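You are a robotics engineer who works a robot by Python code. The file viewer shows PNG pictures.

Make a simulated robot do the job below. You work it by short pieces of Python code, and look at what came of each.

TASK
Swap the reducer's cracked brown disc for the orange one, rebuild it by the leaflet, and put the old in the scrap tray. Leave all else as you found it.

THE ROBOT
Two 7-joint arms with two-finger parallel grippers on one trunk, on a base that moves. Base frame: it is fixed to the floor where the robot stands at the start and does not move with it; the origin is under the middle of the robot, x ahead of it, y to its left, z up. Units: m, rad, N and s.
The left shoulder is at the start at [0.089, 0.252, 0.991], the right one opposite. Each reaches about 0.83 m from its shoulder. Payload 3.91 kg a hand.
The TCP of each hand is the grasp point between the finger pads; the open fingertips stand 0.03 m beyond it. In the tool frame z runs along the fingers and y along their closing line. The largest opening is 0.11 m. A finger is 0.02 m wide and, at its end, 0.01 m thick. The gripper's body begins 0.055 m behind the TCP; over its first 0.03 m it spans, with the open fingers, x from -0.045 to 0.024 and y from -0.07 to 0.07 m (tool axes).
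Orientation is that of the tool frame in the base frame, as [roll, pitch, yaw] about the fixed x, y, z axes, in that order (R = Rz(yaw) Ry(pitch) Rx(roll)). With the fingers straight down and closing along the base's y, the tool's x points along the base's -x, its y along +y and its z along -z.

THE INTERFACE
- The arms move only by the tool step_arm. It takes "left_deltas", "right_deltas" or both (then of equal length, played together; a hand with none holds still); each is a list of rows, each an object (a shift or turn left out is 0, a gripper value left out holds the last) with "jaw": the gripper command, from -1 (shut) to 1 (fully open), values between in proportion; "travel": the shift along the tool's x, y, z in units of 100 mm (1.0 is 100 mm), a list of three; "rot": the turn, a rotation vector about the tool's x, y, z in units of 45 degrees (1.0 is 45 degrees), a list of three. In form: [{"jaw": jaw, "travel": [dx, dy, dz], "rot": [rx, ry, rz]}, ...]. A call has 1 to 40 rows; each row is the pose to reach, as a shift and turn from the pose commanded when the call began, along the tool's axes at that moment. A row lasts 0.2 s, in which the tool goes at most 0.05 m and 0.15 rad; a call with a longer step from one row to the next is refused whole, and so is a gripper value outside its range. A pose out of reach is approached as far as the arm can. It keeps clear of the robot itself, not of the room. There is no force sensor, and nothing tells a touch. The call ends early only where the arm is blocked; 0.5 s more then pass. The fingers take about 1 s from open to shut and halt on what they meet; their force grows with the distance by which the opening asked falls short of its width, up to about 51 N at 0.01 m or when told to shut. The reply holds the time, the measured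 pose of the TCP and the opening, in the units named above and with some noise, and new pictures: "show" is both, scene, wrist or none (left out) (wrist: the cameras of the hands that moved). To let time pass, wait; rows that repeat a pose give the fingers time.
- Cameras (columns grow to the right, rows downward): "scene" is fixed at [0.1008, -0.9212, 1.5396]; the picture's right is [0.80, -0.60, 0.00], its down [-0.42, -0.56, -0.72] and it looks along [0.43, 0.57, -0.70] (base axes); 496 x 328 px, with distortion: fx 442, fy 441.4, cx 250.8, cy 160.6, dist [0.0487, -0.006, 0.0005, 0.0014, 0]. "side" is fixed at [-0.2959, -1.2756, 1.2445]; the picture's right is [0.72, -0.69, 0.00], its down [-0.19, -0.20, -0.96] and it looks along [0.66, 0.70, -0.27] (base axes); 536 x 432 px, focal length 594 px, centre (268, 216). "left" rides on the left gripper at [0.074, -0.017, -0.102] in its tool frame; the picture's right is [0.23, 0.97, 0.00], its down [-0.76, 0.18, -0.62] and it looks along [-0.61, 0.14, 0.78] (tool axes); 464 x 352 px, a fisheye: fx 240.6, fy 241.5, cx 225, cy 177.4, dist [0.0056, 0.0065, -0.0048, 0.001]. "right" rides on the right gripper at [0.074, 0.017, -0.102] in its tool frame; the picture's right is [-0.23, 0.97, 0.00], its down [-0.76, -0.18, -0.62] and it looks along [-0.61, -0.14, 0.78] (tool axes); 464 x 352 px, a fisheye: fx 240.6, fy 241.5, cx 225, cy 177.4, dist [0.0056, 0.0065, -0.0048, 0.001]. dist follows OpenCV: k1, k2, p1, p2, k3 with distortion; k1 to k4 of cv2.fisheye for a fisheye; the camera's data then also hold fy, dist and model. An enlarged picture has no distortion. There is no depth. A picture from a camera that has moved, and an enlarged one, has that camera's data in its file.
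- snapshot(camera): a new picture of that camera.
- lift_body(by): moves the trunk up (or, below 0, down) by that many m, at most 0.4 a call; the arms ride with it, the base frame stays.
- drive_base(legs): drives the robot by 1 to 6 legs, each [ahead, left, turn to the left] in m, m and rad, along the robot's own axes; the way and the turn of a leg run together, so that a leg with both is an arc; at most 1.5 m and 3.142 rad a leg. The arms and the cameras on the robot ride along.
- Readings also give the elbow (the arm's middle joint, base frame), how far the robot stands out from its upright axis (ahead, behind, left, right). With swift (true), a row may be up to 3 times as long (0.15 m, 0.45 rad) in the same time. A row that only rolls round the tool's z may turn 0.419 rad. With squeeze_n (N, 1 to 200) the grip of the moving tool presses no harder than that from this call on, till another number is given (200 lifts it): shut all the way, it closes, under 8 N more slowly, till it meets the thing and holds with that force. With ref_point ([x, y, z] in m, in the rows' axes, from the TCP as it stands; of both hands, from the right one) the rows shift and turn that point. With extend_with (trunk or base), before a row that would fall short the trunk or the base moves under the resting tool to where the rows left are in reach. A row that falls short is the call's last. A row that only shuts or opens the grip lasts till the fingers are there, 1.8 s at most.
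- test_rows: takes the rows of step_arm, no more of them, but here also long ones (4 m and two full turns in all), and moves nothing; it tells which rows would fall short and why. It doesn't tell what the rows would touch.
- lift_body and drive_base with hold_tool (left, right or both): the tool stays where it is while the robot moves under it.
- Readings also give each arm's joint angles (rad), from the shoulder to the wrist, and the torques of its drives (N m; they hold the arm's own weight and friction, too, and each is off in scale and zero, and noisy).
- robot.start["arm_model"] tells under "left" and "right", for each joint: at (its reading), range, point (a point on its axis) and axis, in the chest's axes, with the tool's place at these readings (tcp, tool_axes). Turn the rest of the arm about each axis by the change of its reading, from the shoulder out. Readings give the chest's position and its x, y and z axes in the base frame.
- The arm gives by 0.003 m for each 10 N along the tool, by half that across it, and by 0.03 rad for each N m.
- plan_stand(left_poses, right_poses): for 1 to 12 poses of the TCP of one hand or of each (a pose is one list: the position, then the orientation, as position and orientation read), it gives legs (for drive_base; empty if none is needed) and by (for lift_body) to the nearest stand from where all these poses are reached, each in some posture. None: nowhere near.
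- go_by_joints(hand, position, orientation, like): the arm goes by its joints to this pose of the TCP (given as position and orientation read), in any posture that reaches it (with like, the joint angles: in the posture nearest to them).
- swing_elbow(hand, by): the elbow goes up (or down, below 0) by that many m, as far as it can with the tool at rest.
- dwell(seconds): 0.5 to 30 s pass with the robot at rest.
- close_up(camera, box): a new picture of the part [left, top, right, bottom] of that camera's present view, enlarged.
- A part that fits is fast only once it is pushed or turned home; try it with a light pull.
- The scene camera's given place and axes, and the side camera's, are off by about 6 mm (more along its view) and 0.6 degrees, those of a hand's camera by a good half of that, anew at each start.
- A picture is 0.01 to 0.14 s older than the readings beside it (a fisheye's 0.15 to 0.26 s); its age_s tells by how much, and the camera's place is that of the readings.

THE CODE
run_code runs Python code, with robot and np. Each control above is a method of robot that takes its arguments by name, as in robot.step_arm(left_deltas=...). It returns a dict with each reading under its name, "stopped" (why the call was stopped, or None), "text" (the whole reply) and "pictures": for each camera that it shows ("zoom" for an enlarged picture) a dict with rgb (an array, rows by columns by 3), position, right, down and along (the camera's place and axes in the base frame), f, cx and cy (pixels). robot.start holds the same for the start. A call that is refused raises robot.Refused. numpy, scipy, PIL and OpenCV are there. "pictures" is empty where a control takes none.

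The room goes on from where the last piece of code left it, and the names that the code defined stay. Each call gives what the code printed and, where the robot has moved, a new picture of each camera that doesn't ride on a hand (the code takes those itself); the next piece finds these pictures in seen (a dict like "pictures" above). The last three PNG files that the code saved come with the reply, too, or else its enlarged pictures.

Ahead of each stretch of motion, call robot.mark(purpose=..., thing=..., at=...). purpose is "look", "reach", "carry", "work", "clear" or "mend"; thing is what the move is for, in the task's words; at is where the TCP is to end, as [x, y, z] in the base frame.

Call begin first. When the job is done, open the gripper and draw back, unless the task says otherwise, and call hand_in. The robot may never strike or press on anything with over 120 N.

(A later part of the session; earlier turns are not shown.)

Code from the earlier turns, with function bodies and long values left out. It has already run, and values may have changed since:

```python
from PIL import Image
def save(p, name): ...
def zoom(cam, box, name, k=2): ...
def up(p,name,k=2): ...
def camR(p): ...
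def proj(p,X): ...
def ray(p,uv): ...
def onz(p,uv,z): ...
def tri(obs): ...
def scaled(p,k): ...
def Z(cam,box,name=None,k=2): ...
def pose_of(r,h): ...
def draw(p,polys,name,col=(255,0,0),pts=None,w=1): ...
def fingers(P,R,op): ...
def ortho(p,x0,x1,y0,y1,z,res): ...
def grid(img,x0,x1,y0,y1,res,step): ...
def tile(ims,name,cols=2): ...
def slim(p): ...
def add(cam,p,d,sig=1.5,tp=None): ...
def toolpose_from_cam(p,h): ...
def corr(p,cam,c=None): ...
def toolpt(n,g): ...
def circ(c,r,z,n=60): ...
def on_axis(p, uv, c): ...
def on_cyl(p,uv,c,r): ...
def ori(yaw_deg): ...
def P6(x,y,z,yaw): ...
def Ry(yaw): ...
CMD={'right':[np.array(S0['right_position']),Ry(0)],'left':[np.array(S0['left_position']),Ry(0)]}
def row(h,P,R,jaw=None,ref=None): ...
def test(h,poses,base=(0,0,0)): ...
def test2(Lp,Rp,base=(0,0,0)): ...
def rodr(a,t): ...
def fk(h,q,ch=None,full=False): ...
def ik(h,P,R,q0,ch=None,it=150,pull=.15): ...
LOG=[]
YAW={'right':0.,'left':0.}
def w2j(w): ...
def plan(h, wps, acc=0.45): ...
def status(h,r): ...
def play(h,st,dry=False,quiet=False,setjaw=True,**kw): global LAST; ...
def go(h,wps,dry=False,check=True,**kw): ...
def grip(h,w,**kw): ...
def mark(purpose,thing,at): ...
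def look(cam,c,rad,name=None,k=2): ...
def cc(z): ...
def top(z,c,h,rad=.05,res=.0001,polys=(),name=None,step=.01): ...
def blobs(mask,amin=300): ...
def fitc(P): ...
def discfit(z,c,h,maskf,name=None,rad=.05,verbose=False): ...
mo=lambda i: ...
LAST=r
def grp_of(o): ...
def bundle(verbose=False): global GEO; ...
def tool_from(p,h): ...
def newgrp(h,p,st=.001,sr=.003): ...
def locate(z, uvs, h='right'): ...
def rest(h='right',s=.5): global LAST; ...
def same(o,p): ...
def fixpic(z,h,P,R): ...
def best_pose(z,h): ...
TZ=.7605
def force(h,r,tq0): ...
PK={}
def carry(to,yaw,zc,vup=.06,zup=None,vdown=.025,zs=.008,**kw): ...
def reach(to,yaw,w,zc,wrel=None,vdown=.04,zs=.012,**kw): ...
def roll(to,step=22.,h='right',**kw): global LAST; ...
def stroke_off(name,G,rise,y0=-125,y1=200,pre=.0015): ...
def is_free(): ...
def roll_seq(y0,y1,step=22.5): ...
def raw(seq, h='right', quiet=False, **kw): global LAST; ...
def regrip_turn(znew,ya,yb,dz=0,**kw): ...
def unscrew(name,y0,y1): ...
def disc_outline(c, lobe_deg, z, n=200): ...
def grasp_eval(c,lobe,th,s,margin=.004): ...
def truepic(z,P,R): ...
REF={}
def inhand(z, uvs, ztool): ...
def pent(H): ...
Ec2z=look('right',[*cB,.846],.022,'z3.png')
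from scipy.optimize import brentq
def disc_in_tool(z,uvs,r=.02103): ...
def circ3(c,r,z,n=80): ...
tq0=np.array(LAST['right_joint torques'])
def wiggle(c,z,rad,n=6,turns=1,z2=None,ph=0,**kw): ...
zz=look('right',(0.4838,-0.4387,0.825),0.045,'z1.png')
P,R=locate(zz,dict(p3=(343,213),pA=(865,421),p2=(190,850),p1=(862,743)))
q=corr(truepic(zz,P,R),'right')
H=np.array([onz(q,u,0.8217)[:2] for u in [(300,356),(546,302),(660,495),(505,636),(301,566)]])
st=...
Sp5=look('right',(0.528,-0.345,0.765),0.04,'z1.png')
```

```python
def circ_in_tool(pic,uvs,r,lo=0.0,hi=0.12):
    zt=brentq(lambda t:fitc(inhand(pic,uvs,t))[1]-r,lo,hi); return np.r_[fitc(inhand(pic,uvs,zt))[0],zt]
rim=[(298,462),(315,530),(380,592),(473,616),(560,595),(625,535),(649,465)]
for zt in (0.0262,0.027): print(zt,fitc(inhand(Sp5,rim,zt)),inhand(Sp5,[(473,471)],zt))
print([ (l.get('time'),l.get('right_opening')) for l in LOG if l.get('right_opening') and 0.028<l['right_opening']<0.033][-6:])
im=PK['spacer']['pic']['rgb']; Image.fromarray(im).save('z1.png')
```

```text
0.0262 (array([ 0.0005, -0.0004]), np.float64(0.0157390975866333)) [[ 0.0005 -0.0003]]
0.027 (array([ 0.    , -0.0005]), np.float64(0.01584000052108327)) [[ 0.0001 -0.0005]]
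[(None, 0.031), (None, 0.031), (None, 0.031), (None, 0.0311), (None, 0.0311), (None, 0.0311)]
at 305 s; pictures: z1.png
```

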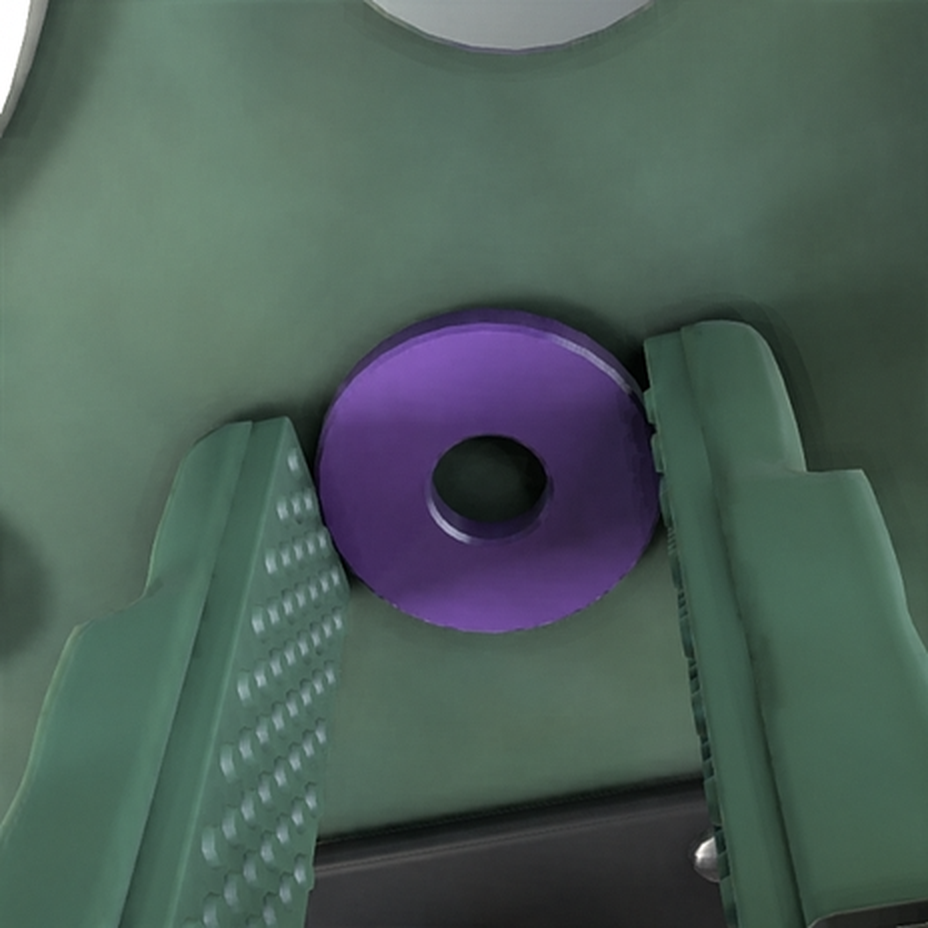

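```python
play('right',[np.r_[0.528,-0.345,0.7902,-97,0.042]],quiet=True)
grip('right',0.0,squeeze_n=25)
assert 0.029<LAST['right_opening']<0.033
mark('carry','purple spacer',(0.4837,-0.4362,0.852))
go('right',[dict(z=0.802,v=.03,r=.002),dict(z=0.90,v=.14,r=.02),dict(p=(0.4837,-0.4362,0.90),r=.012,v=.16),dict(z=0.8665,v=.07)])
rest(); tq0=np.array(LAST['right_joint torques'])
Sp6=look('right',(0.4837,-0.4362,0.84),0.055,'z1.png')
zs=look('side',(0.4837,-0.4362,0.83),0.04,'z2.png')
Sp6z=look('right',(0.4837,-0.4362,0.838),0.02,'z3.png')
```

```text
t=306.6 right P=[ 0.5285 -0.3435  0.7907] dP(mm)=[0.5 1.5 0.5] dR(mrad)=[-0. -3. -1.] yaw=-97.0 open=0.0307 q=[ 1.99  1.04 -1.35  1.78  1.48 -1.63  2.41] chz=1.0107 
t=309.5 right P=[ 0.4846 -0.4366  0.8664] dP(mm)=[ 0.9 -0.4 -0.1] dR(mrad)=[-0. -3. -1.] yaw=-97.0 open=0.0307 q=[ 2.09  1.28 -1.26  1.82  1.59 -1.78  2.23] chz=1.0066 
t=310.0 right P=[ 0.4846 -0.4368  0.8664] dP(mm)=[ 0.9 -0.6 -0.1] dR(mrad)=[-0. -3. -1.] yaw=-97.0 open=0.0307 q=[ 2.09  1.28 -1.26  1.82  1.59 -1.78  2.23] chz=1.0066
at 310 s; pictures: scene, side, z1.png, z2.png, z3.png
```

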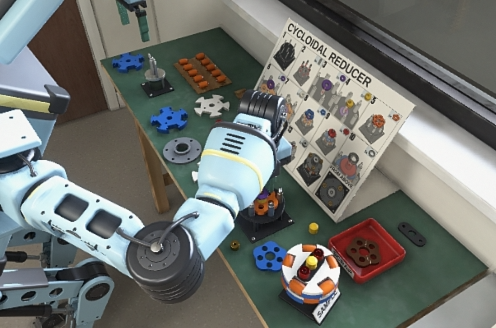

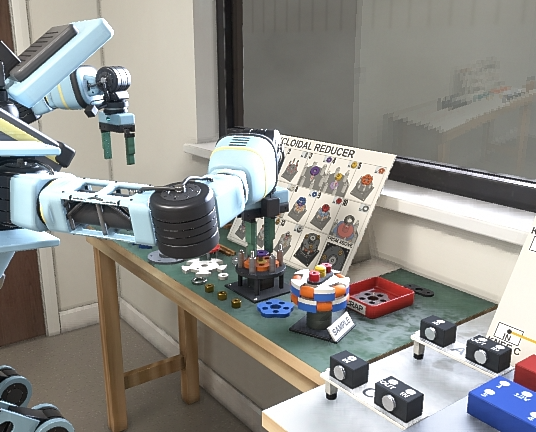

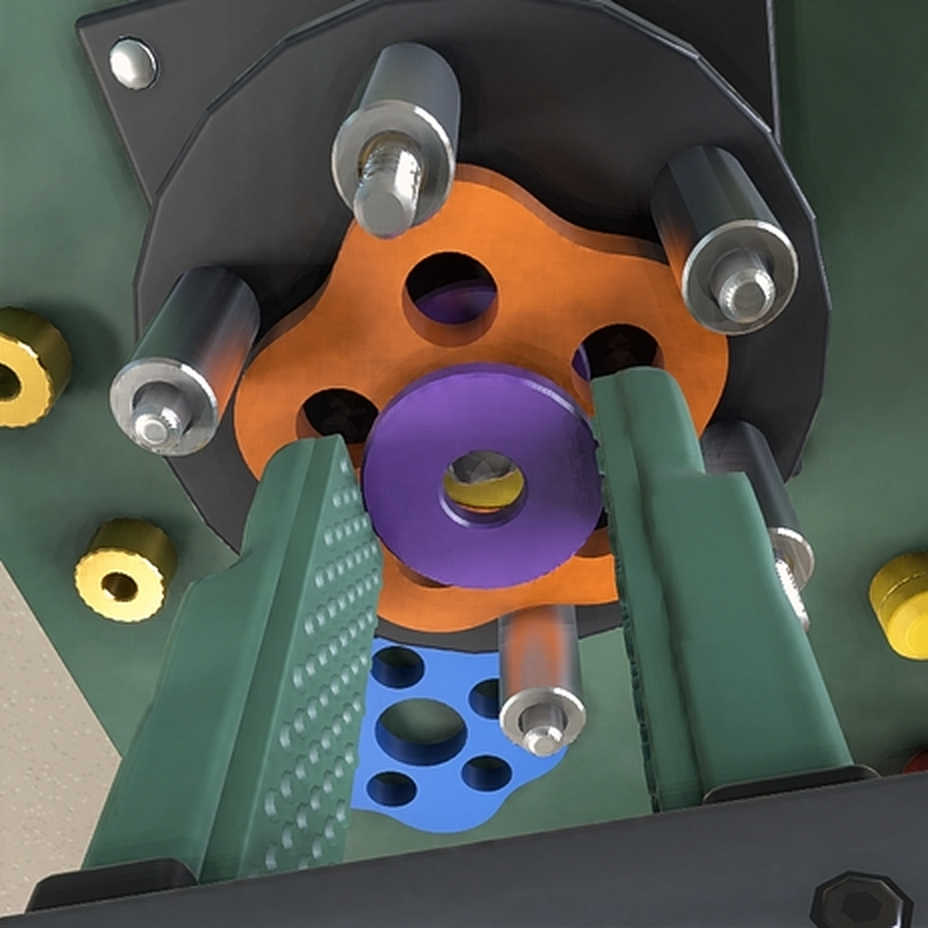

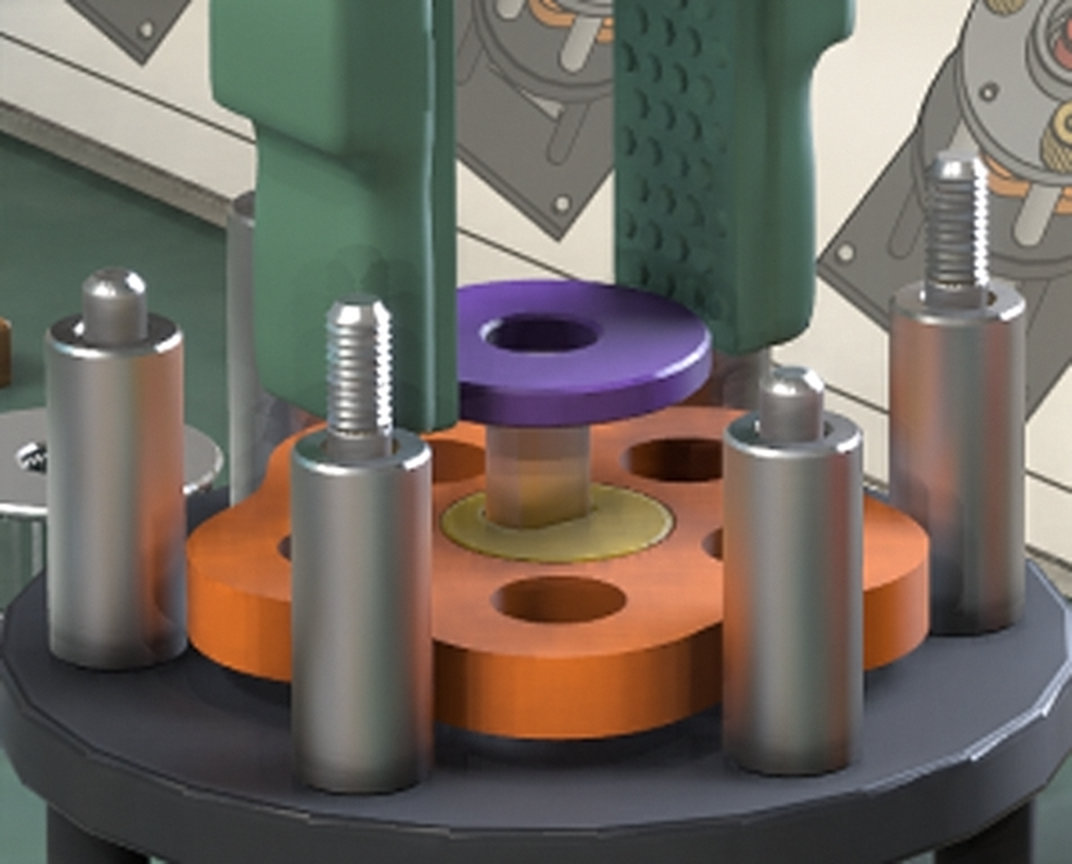

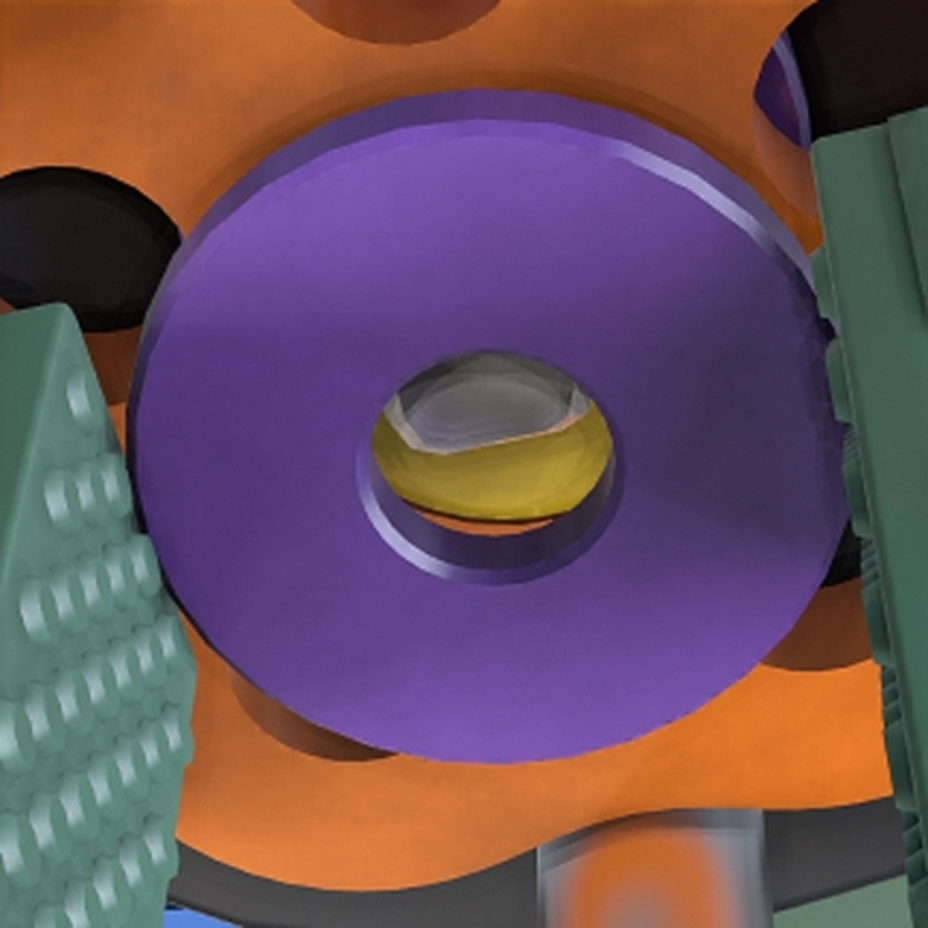

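```python
P,R=locate(Sp6,dict(pB=(386,211),p2=(745,297),p1=(154,431),p3=(543,742)))
hole=[(357,466),(375,405),(425,363),(490,350),(560,368),(610,415),(625,468),(605,530),(555,572),(490,585),(425,570),(375,525)]
for zt in (0.0258,0.0262,0.0266): 
    c,r=fitc(inhand(Sp6z,hole,zt)); print(zt,c,r,P+R@np.r_[c,zt])
```

```text
locate: P [ 0.4838 -0.4361  0.8675] rot [-2.4 -3.6  0.2] rms px 1.34 cmd [ 0.4837 -0.4362  0.8665]
0.0258 [0.     0.0001] 0.005816396535545393 [ 0.484  -0.4362  0.8417]
0.0262 [-0.0002  0.0001] 0.005835100873507203 [ 0.4839 -0.4364  0.8413]
0.0266 [-0.0004  0.    ] 0.005853805211469005 [ 0.4839 -0.4366  0.8409]
at 310 s; pictures: none, as the robot has not moved
```

```python
go('right',[dict(p=(0.4836,-0.4361,0.862),v=.015,r=.001),dict(z=0.8512,v=.018)])
rest(); print(force('right',LAST,tq0))
zs=look('side',(0.4837,-0.4362,0.83),0.04,'z2.png')
```

```text
t=311.5 right P=[ 0.4829 -0.436   0.8529] dP(mm)=[-0.7  0.1  1.7] dR(mrad)=[-2. -2. -1.] yaw=-97.0 open=0.0307 q=[ 2.1   1.29 -1.32  1.83  1.58 -1.73  2.23] chz=1.0088 
t=312.0 right P=[ 0.4829 -0.436   0.8529] dP(mm)=[-0.7  0.1  1.7] dR(mrad)=[-0. -3. -1.] yaw=-97.0 open=0.0307 q=[ 2.1   1.29 -1.32  1.83  1.58 -1.73  2.23] chz=1.0088 
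(array([-0.4,  0. , -3.1]), array([-1.08, -0.05, -1.3 ,  0.06,  0.  , -0.1 ,  0.02]))
at 312 s; pictures: scene, side, z2.png
```

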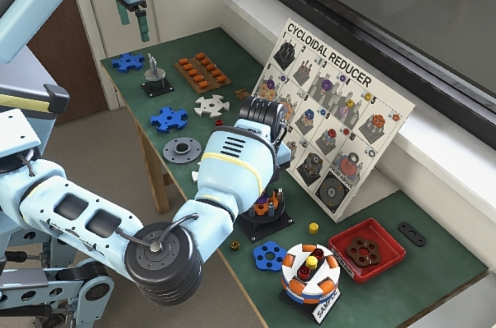

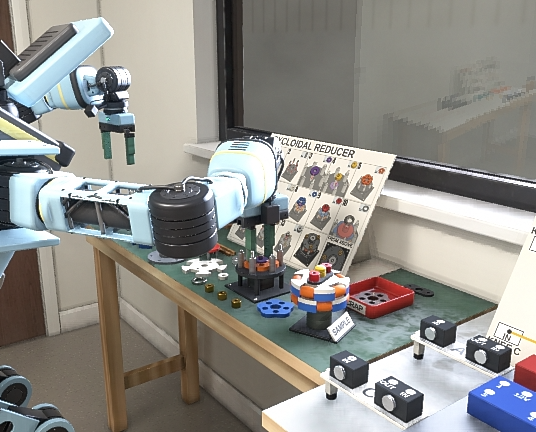

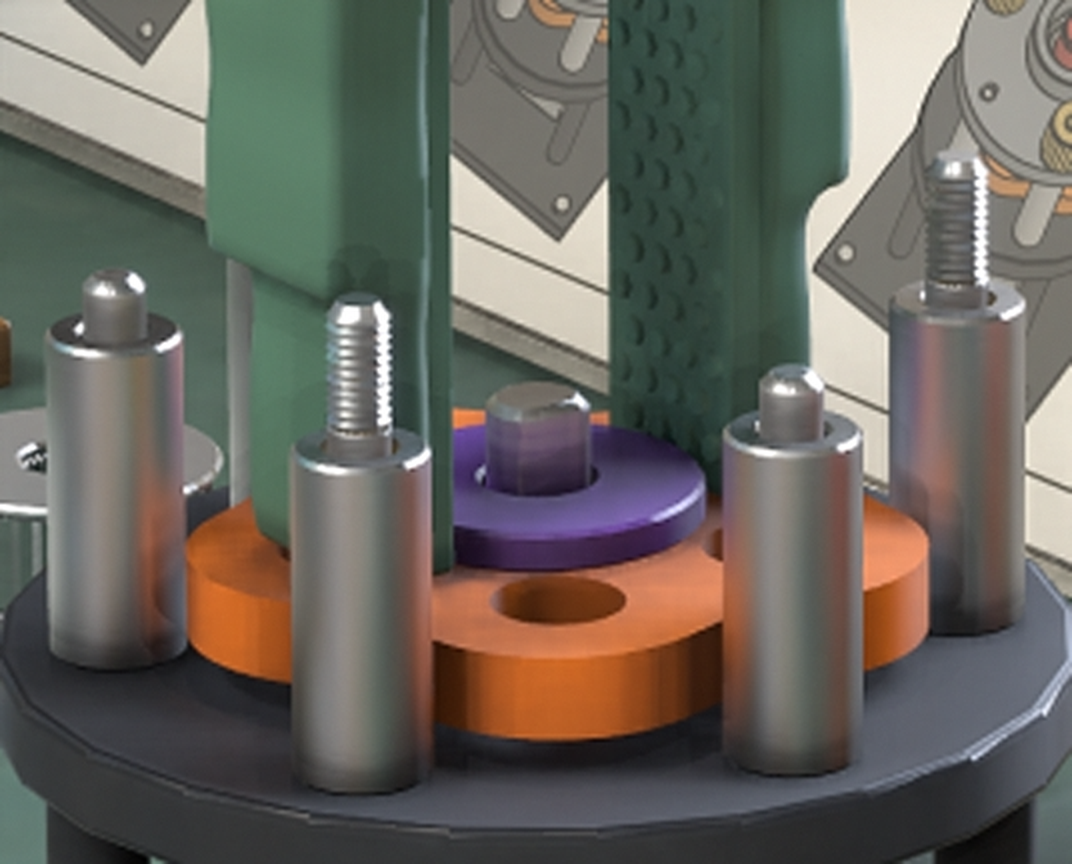

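```python
mark('clear','purple spacer',(0.4836,-0.4361,0.90))
play('right',[np.r_[0.4836,-0.4361,0.8524,-97,0.040]],quiet=True)
mark('reach','white eccentric',(0.465,-0.338,0.791))
go('right',[dict(z=0.862,v=.06,r=.002),dict(z=0.903,v=.15,r=.012),dict(p=(0.465,-0.338,0.903),w=0.035,r=.02),dict(z=0.803,v=.14,r=.002),dict(z=0.791,v=.04)])
rest()
Ec5=look('right',(0.465,-0.338,0.768),0.03,'z1.png')
Image.fromarray(PK['ecc']['pic']['rgb']).save('z2.png')
Image.fromarray(Ec2z['rgb']).save('z3.png')
```

```text
t=315.0 right P=[ 0.4643 -0.3368  0.7906] dP(mm)=[-0.7  1.2 -0.4] dR(mrad)=[-0. -1. -1.] yaw=-97.0 open=0.035 q=[ 1.99  1.18 -1.36  2.04  1.51 -1.62  2.54] chz=1.0049 
t=315.5 right P=[ 0.4643 -0.3368  0.7907] dP(mm)=[-0.7  1.2 -0.3] dR(mrad)=[-0. -1. -1.] yaw=-97.0 open=0.035 q=[ 1.99  1.18 -1.36  2.04  1.51 -1.62  2.54] chz=1.0049
at 316 s; pictures: scene, side, z1.png, z2.png, z3.png
```

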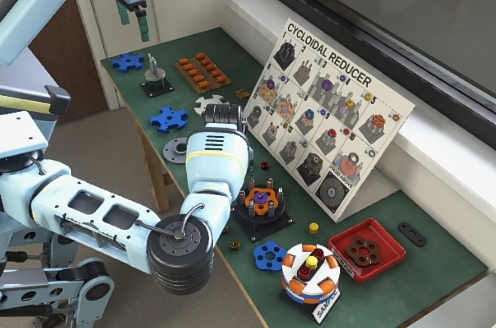

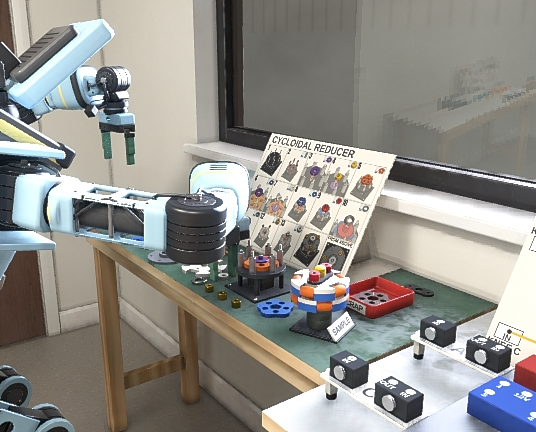

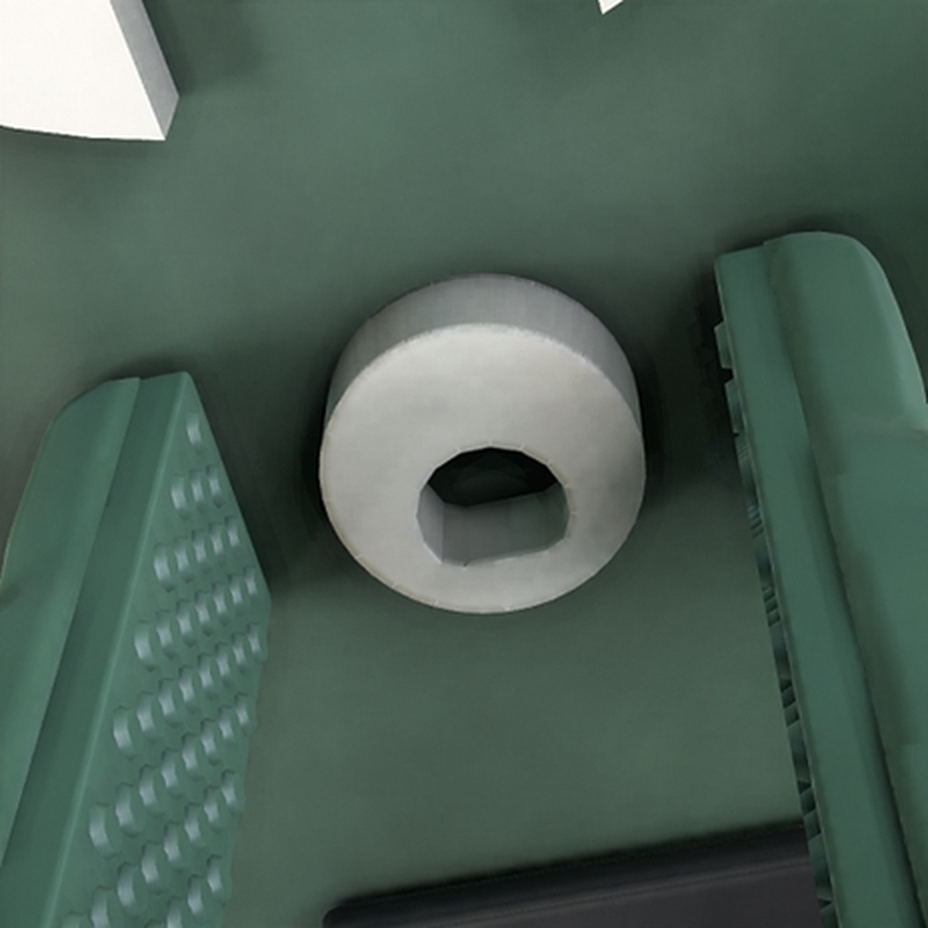

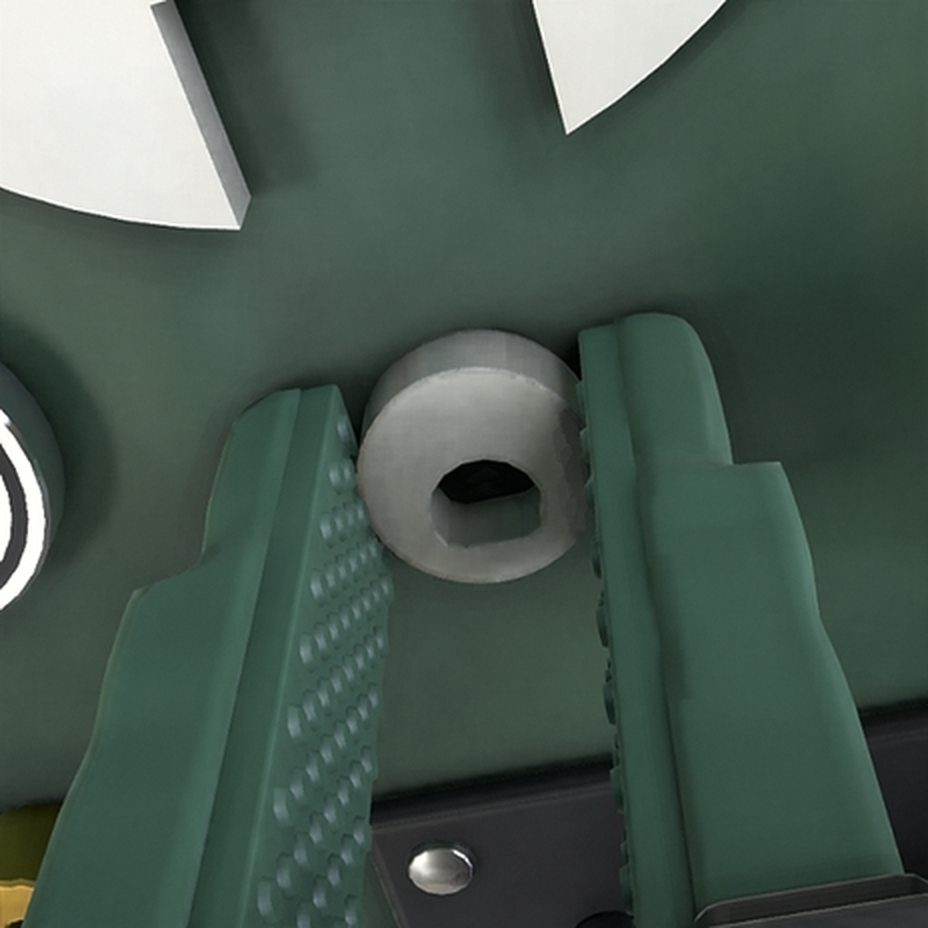

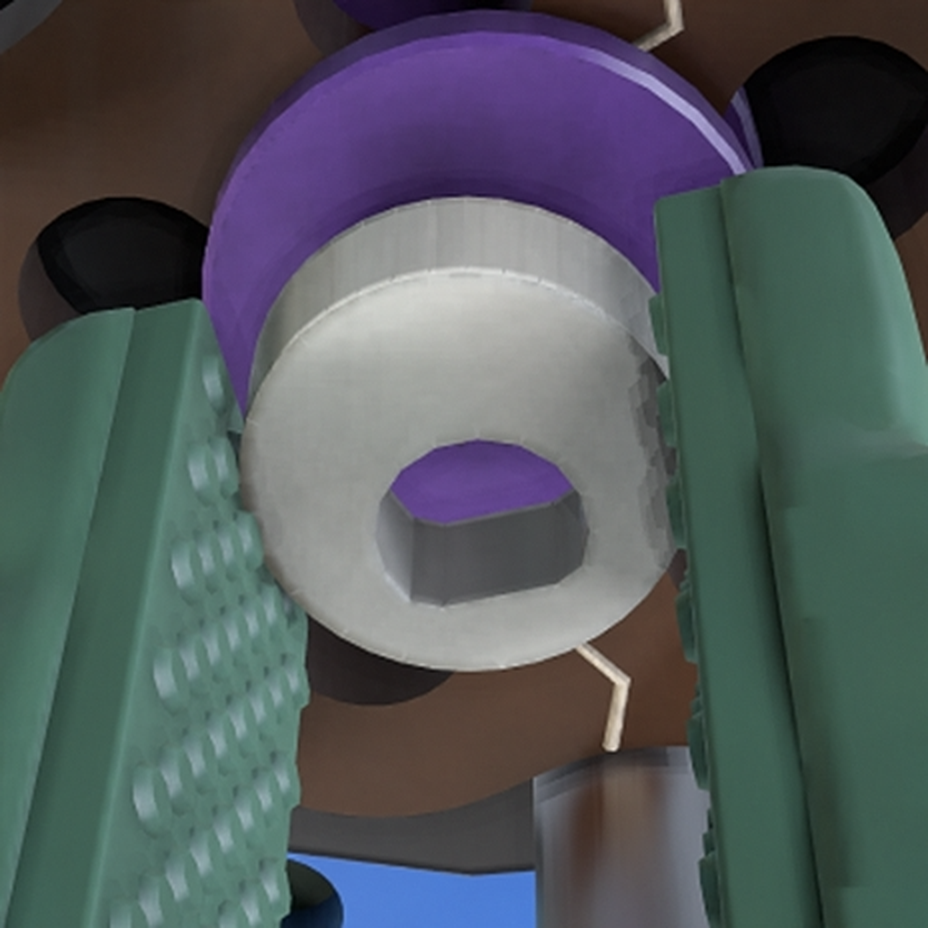

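```python
rim=[(319,470),(340,400),(400,343),(480,323),(560,340),(620,392),(646,470),(630,540),(570,597),(485,614),(400,593),(340,540)]
print('now',circ_in_tool(Ec5,rim,0.011))
rim0=[(241,470),(265,375),(350,293),(470,267),(580,293),(650,360),(660,570),(580,645),(470,671),(360,650),(280,585)]
print('ref',circ_in_tool(Ec2z,rim0,0.011))
grip('right',0.0,squeeze_n=25)
assert 0.019<LAST['right_opening']<0.023
mark('carry','white eccentric',(0.4841,-0.4335,0.8565))
go('right',[dict(z=0.802,v=.03,r=.002),dict(z=0.90,v=.14,r=.02),dict(p=(0.4839,-0.4337,0.90),r=.012,v=.16),dict(z=0.8665,v=.07)])
rest(); tq0=np.array(LAST['right_joint torques'])
Ec6=look('right',(0.4837,-0.4362,0.84),0.055,'z1.png')
zs=look('side',(0.4837,-0.4362,0.83),0.04,'z2.png')
Ec6z=look('right',(0.484,-0.4335,0.841),0.02,'z3.png')
```

```text
now [0.0018 0.0007 0.0218]
ref [0.0014 0.     0.0223]
t=316.5 right P=[ 0.4643 -0.3369  0.7906] dP(mm)=[-0.7  1.1 -0.4] dR(mrad)=[-0. -1. -1.] yaw=-97.0 open=0.0209 q=[ 1.99  1.18 -1.36  2.04  1.51 -1.62  2.54] chz=1.0049 
t=319.1 right P=[ 0.4836 -0.4335  0.8667] dP(mm)=[-0.3  0.2  0.2] dR(mrad)=[-2. -0. -3.] yaw=-97.0 open=0.0208 q=[ 2.14  1.28 -1.31  1.82  1.6  -1.77  2.23] chz=1.0062 
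t=319.6 right P=[ 0.4836 -0.4333  0.8669] dP(mm)=[-0.3  0.4  0.4] dR(mrad)=[-0. -1. -3.] yaw=-97.0 open=0.0208 q=[ 2.14  1.28 -1.31  1.83  1.6  -1.77  2.24] chz=1.0062
at 320 s; pictures: scene, side, z1.png, z2.png, z3.png
```

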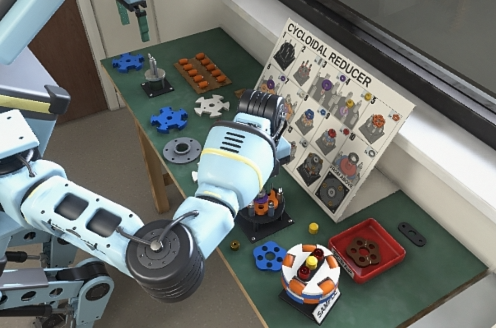

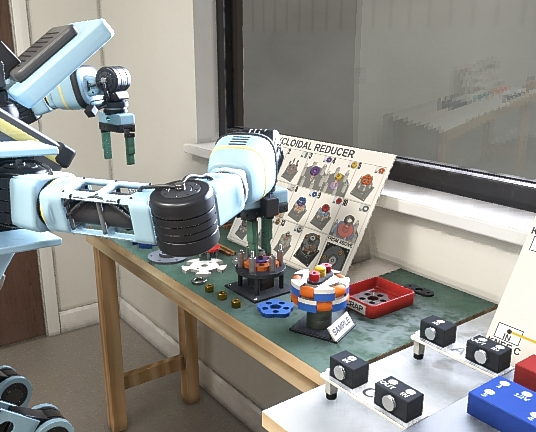

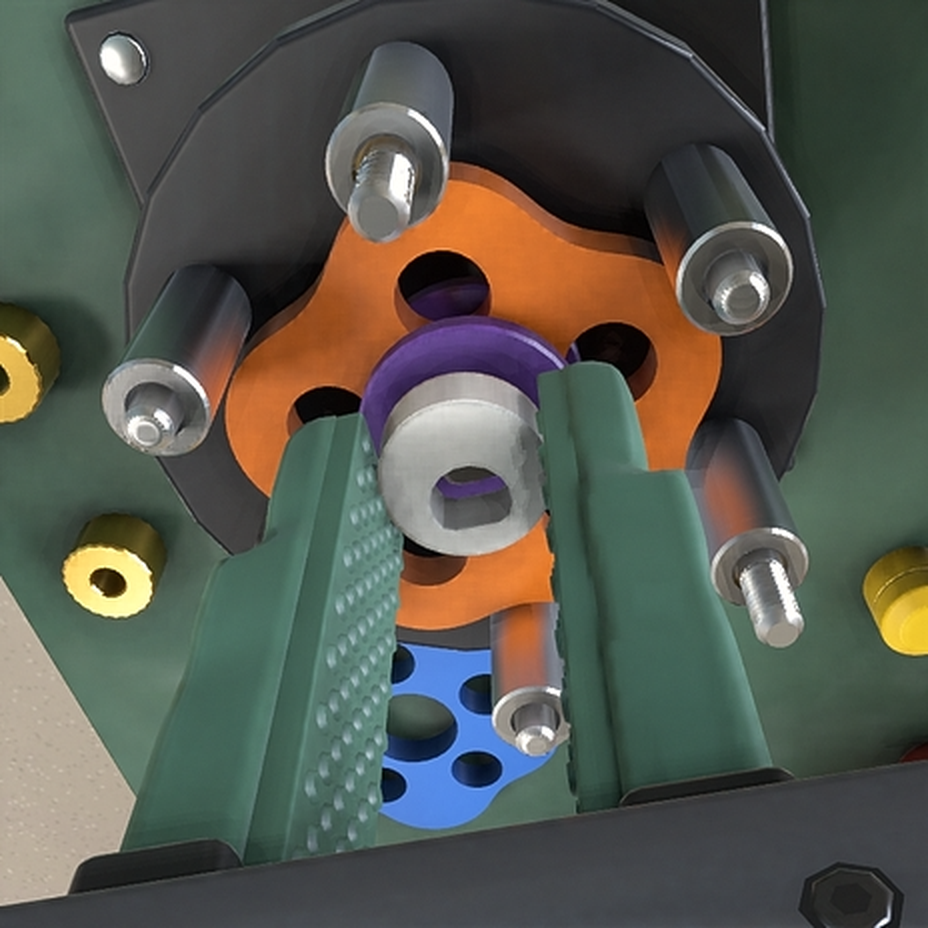

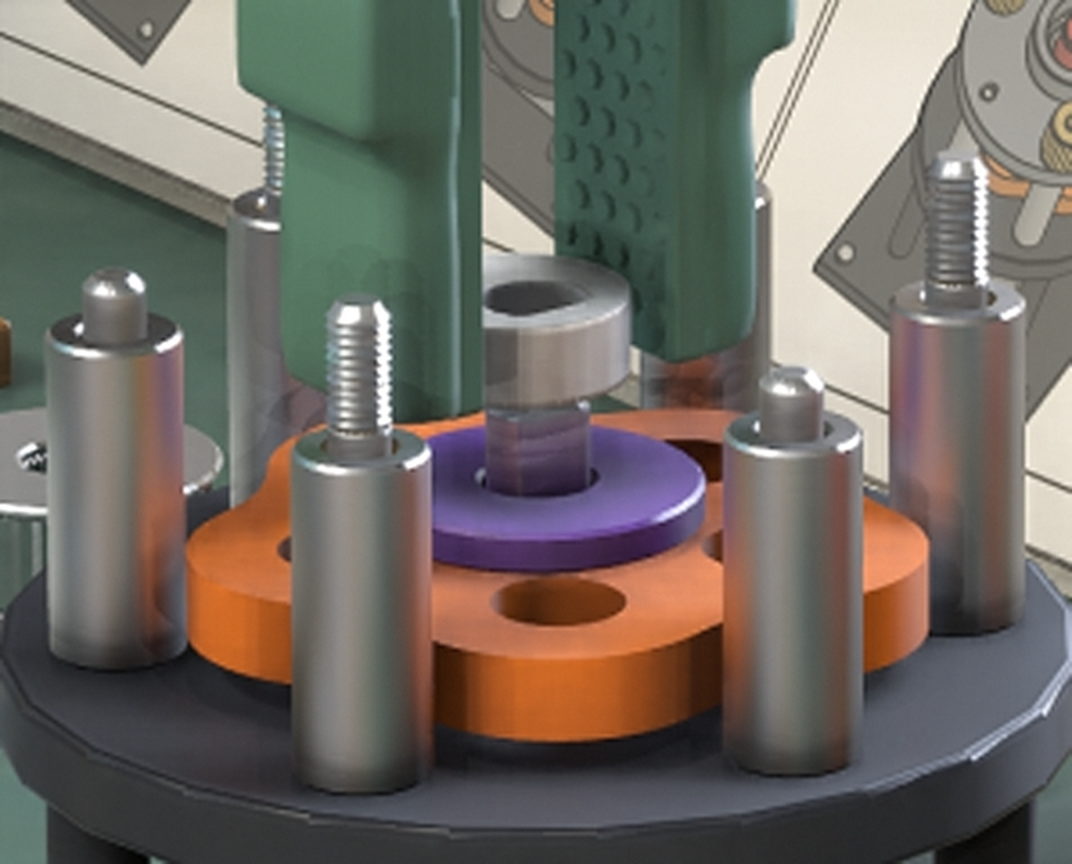

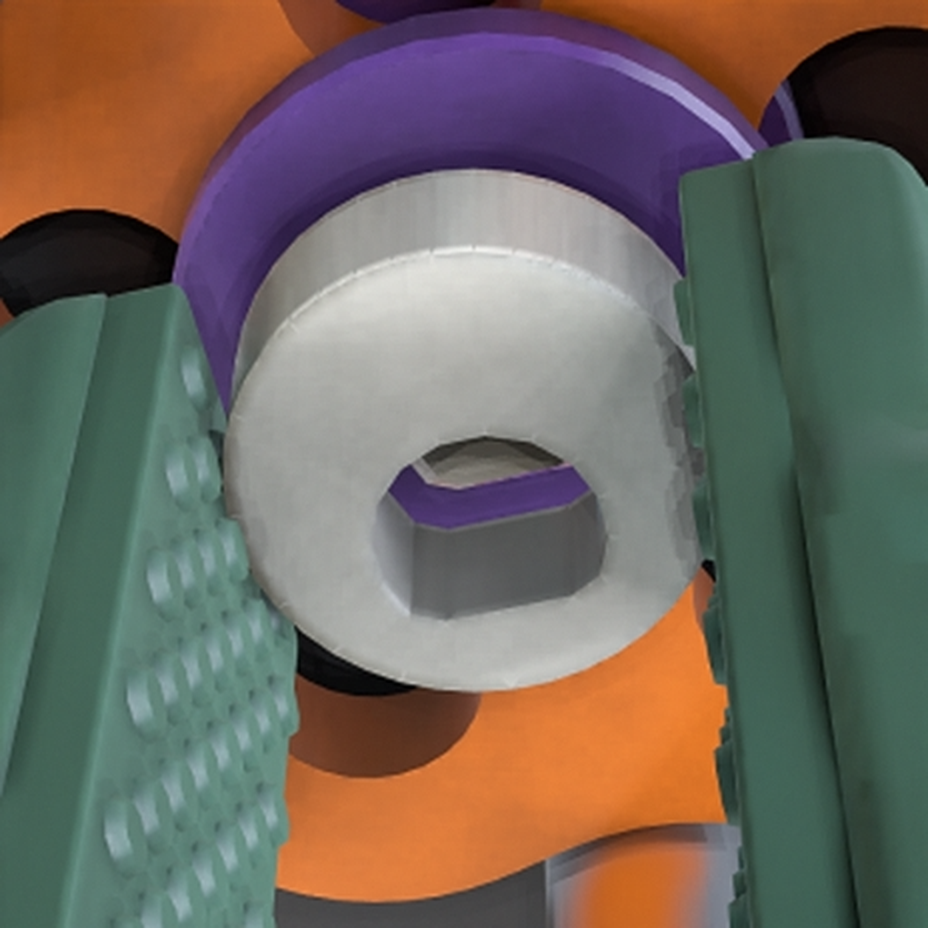

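```python
P,R=locate(Ec6,dict(pB=(379,215),p2=(741,299),p1=(146,432),p3=(535,742),pC=(778,630)))
rim=[(224,470),(245,375),(330,283),(470,246),(590,277),(660,335),(690,580),(600,662),(480,692),(360,668),(270,600)]
c=circ_in_tool(Ec6z,rim,0.011); print(c,P+R@c)
q=corr(truepic(Ec6z,P,R),'right'); zt=(P+R@c)[2]
print('hole flat bottom',onz(q,(445,530),zt-0.008),onz(q,(565,505),zt-0.008))
print('hole flat top',onz(q,(445,619),zt),onz(q,(575,594),zt))
print('shaft flat',onz(q,(455,490),0.8325),onz(q,(570,466),0.8325))
print('hole top L,R,back',onz(q,(372,535),zt),onz(q,(606,535),zt),onz(q,(487,435),zt))
print(REF['ecc'])
```

```text
locate: P [ 0.4836 -0.4342  0.8673] rot [-3.6 -2.1  0.1] rms px 0.98 cmd [ 0.4839 -0.4337  0.8665]
[ 0.0011 -0.0001  0.0232] [ 0.4837 -0.4332  0.8441]
hole flat bottom [ 0.4799 -0.4396  0.8361] [ 0.4857 -0.4402  0.8361]
hole flat top [ 0.4801 -0.4395  0.8441] [ 0.486  -0.4402  0.8441]
shaft flat [ 0.4803 -0.4397  0.8325] [ 0.486  -0.4403  0.8325]
hole top L,R,back [ 0.4786 -0.4342  0.8441] [ 0.4883 -0.4378  0.8441] [ 0.4851 -0.4313  0.8441]
(array([ 0.4838, -0.434 ,  0.8719]), array([[ 0.1269,  0.9919, -0.0044],
       [ 0.9919, -0.127 , -0.006 ],
       [-0.0065, -0.0036, -1.    ]]))
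at 320 s; pictures: none, as the robot has not moved
```

```python
go('right',[dict(p=(0.4844,-0.4340,0.8650),v=.008,r=.0005),dict(z=0.860,v=.008)])
print(force('right',LAST,tq0))
if LAST['right_position'][2]-CMD['right'][0][2]<0.002:
    go('right',[dict(z=0.8555,v=.012)])
rest(); print(force('right',LAST,tq0))
zs=look('side',(0.4837,-0.4362,0.83),0.04,'z2.png')
Ec7z=look('right',(0.484,-0.4335,0.834),0.02,'z3.png')
```

```text
t=320.9 right P=[ 0.4836 -0.4335  0.8597] dP(mm)=[-0.8  0.5 -0.3] dR(mrad)=[-0. -1. -1.] yaw=-97.0 open=0.0208 q=[ 2.12  1.29 -1.31  1.83  1.6  -1.75  2.23] chz=1.0062 
(array([-2.4, -1.4,  0.8]), array([ 0.14,  1.33, -0.26,  0.26, -0.07,  0.04,  0.03]))
t=321.9 right P=[ 0.4852 -0.4332  0.8567] dP(mm)=[0.8 0.8 1.2] dR(mrad)=[-0. -1. -1.] yaw=-97.0 open=0.0208 q=[ 2.12  1.29 -1.32  1.83  1.59 -1.75  2.23] chz=1.0062 
t=322.4 right P=[ 0.4852 -0.4331  0.8567] dP(mm)=[0.8 0.9 1.2] dR(mrad)=[-0. -1. -1.] yaw=-97.0 open=0.0208 q=[ 2.12  1.29 -1.31  1.83  1.59 -1.75  2.23] chz=1.0062 
(array([-1.2, -0.6, -2.3]), array([-0.65,  0.53, -1.46,  0.1 ,  0.01, -0.05,  0.03]))
at 322 s; pictures: scene, side, z2.png, z3.png
```

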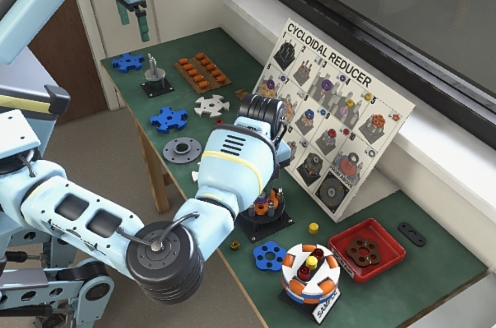

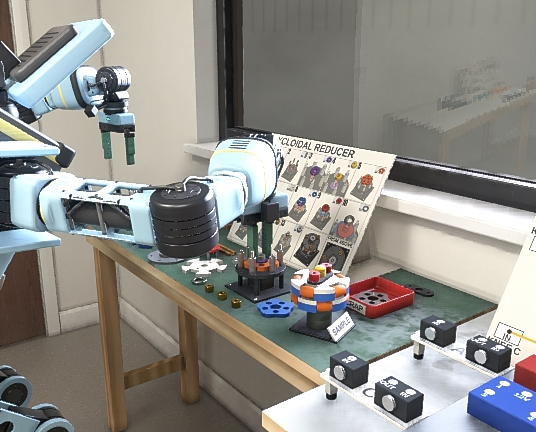

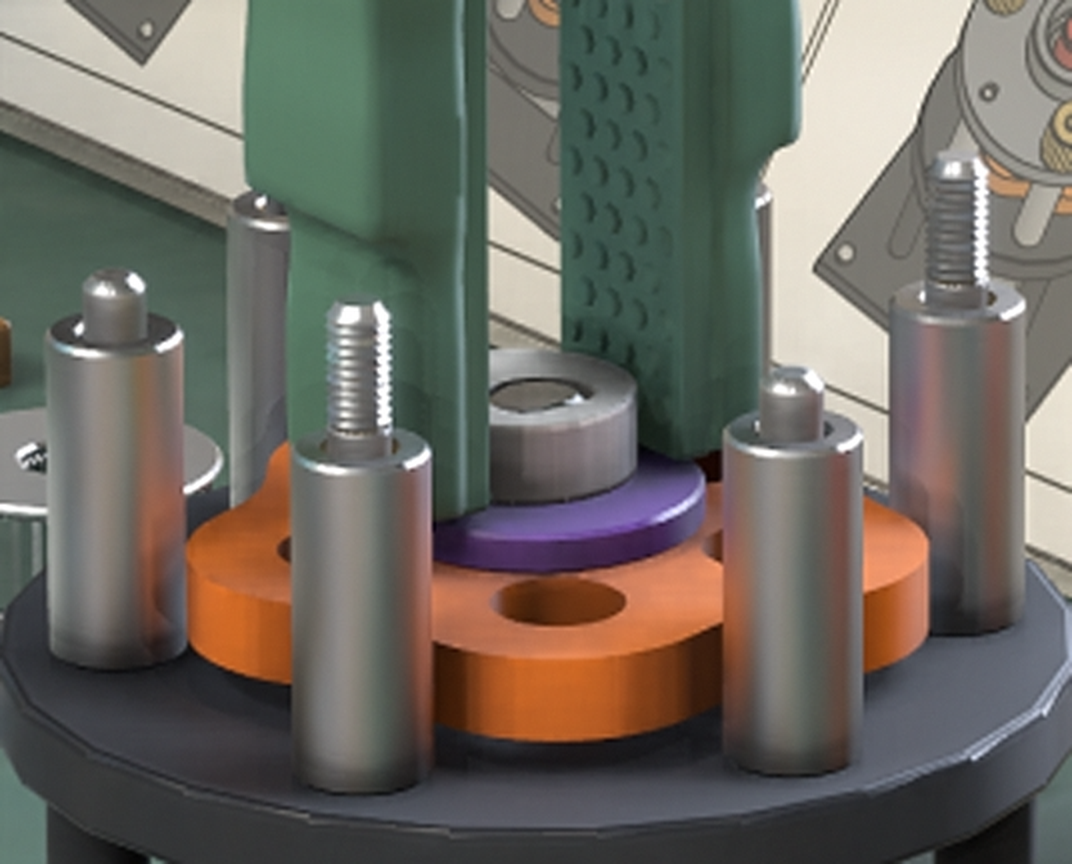

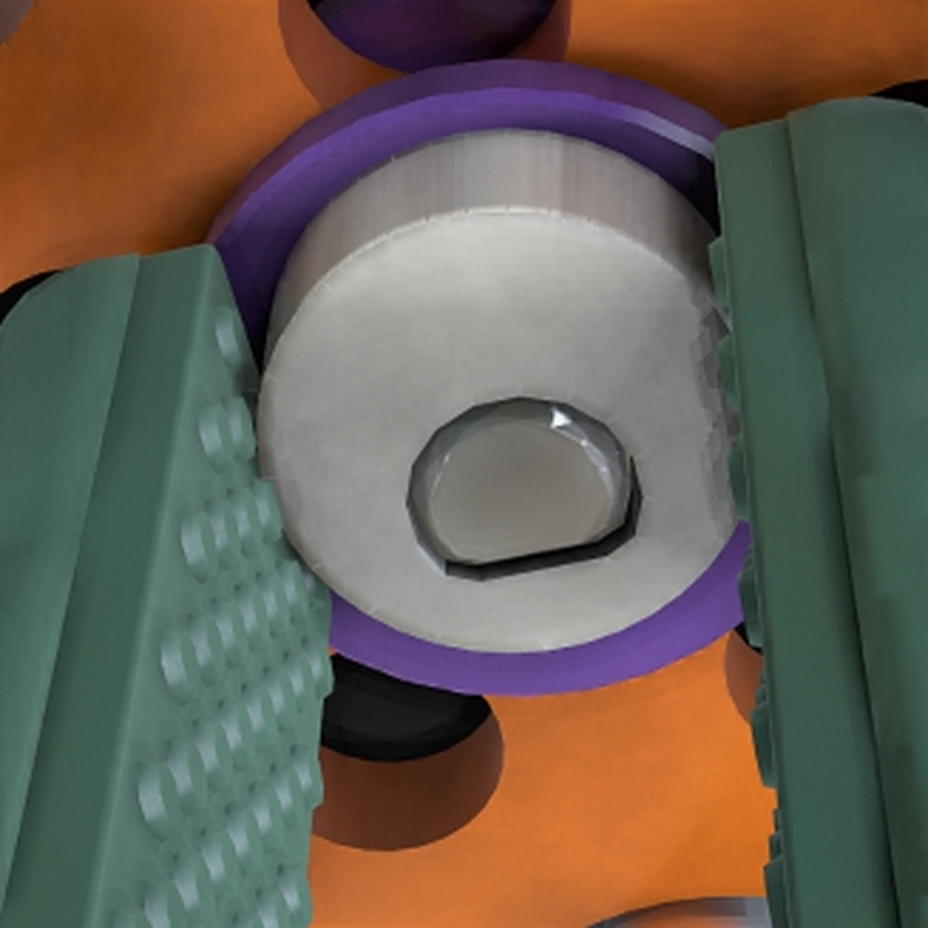

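```python
mark('clear','white eccentric',(0.4844,-0.434,0.90))
play('right',[np.r_[0.4843,-0.4339,0.8570,-97,0.030]],quiet=True)
mark('reach','blue disc',(0.4322,-0.5345,0.7907))
go('right',[dict(z=0.868,v=.06,r=.002),dict(z=0.903,v=.15,r=.012),dict(p=(0.4322,-0.5345,0.903),w=0.079,r=.02),dict(z=0.806,v=.12,r=.002),dict(z=0.7905,v=.04)])
rest()
Bl5=look('right',(0.4325,-0.5315,0.768),0.05,'z1.png')
zs=look('side',(0.4837,-0.4362,0.83),0.04,'z2.png')
```

```text
t=326.0 right P=[ 0.4333 -0.5342  0.791 ] dP(mm)=[1.1 0.3 0.5] dR(mrad)=[-1. -5. -3.] yaw=-97.0 open=0.079 q=[ 1.93  1.54 -1.34  1.81  1.56 -1.53  1.96] chz=1.0062 
t=326.5 right P=[ 0.4331 -0.5342  0.7911] dP(mm)=[0.9 0.3 0.6] dR(mrad)=[-1. -5. -3.] yaw=-97.0 open=0.0791 q=[ 1.93  1.54 -1.34  1.81  1.56 -1.53  1.96] chz=1.0062
at 326 s; pictures: scene, side, z1.png, z2.png
```

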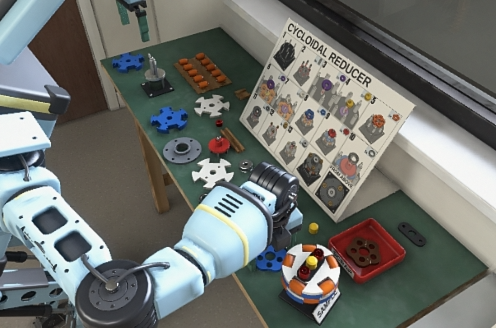

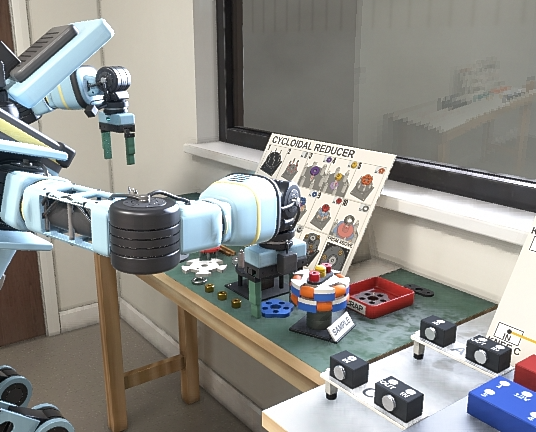

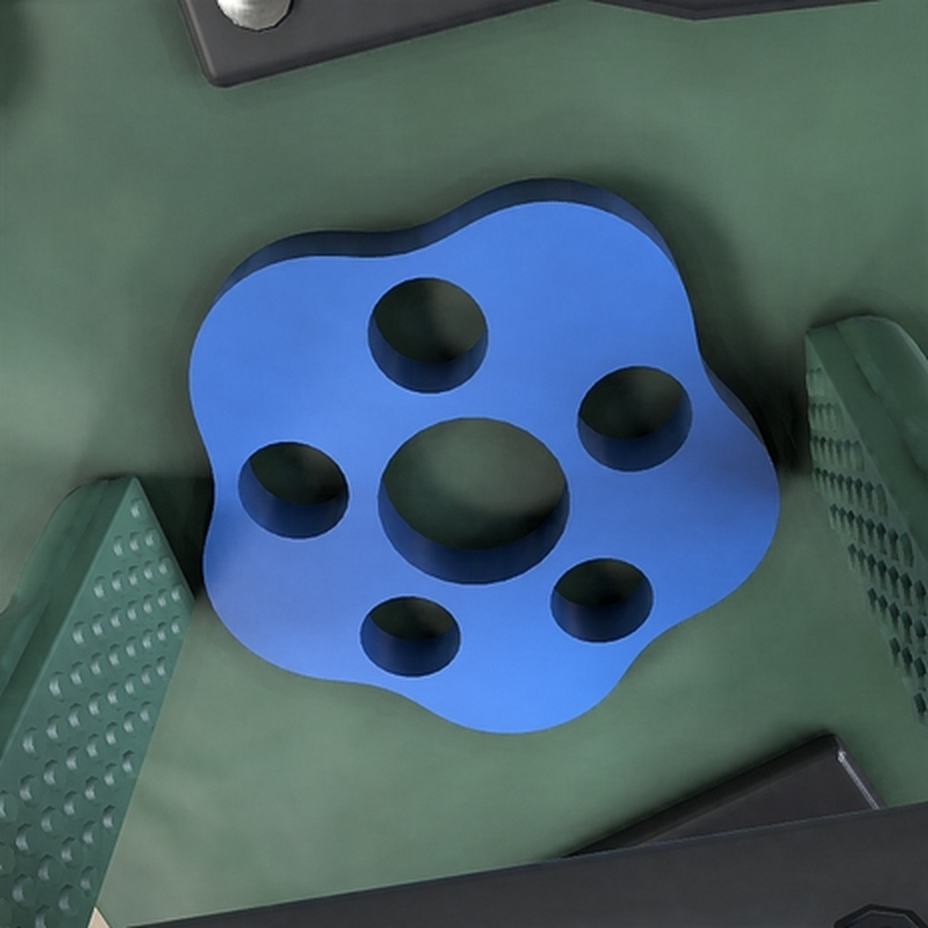

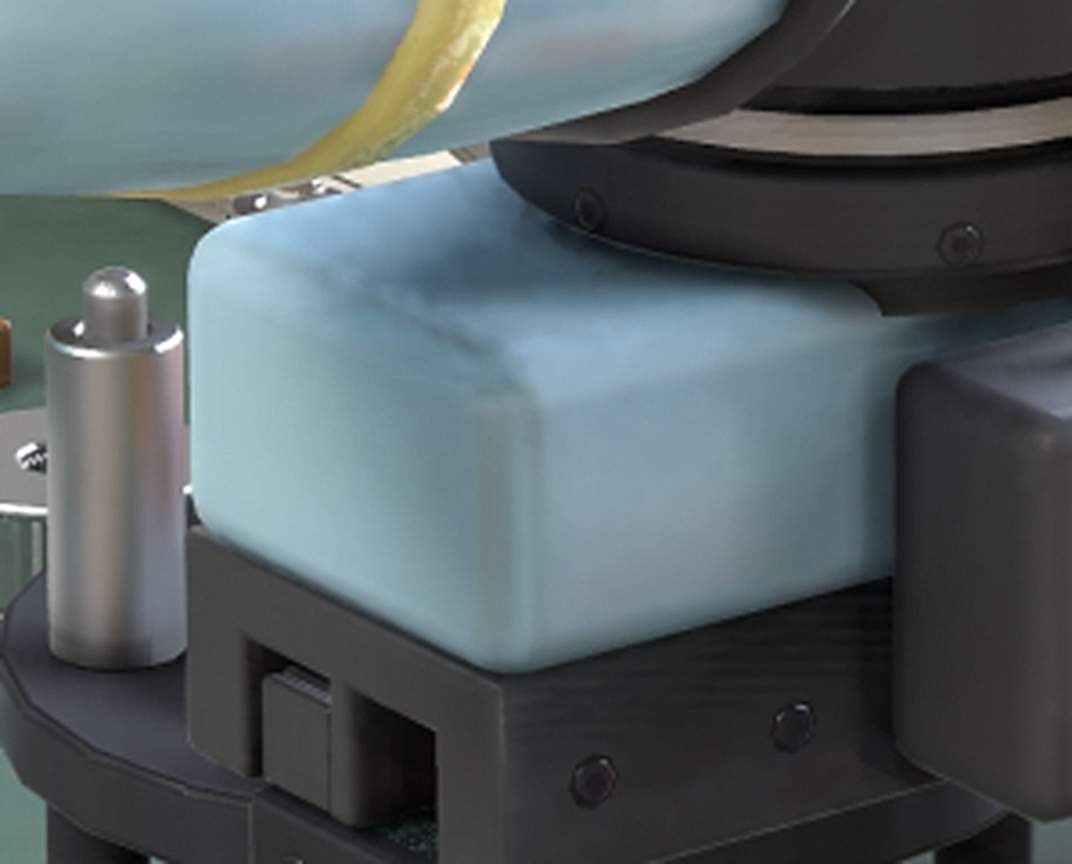

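```python
print(disc_in_tool(Bl5,[(428,335),(635,418),(602,600),(410,636),(293,490)]))
```

```text
(array([ 0.0011, -0.    ,  0.0223]), np.float64(0.0849096445130457))
at 326 s; pictures: none, as the robot has not moved
```

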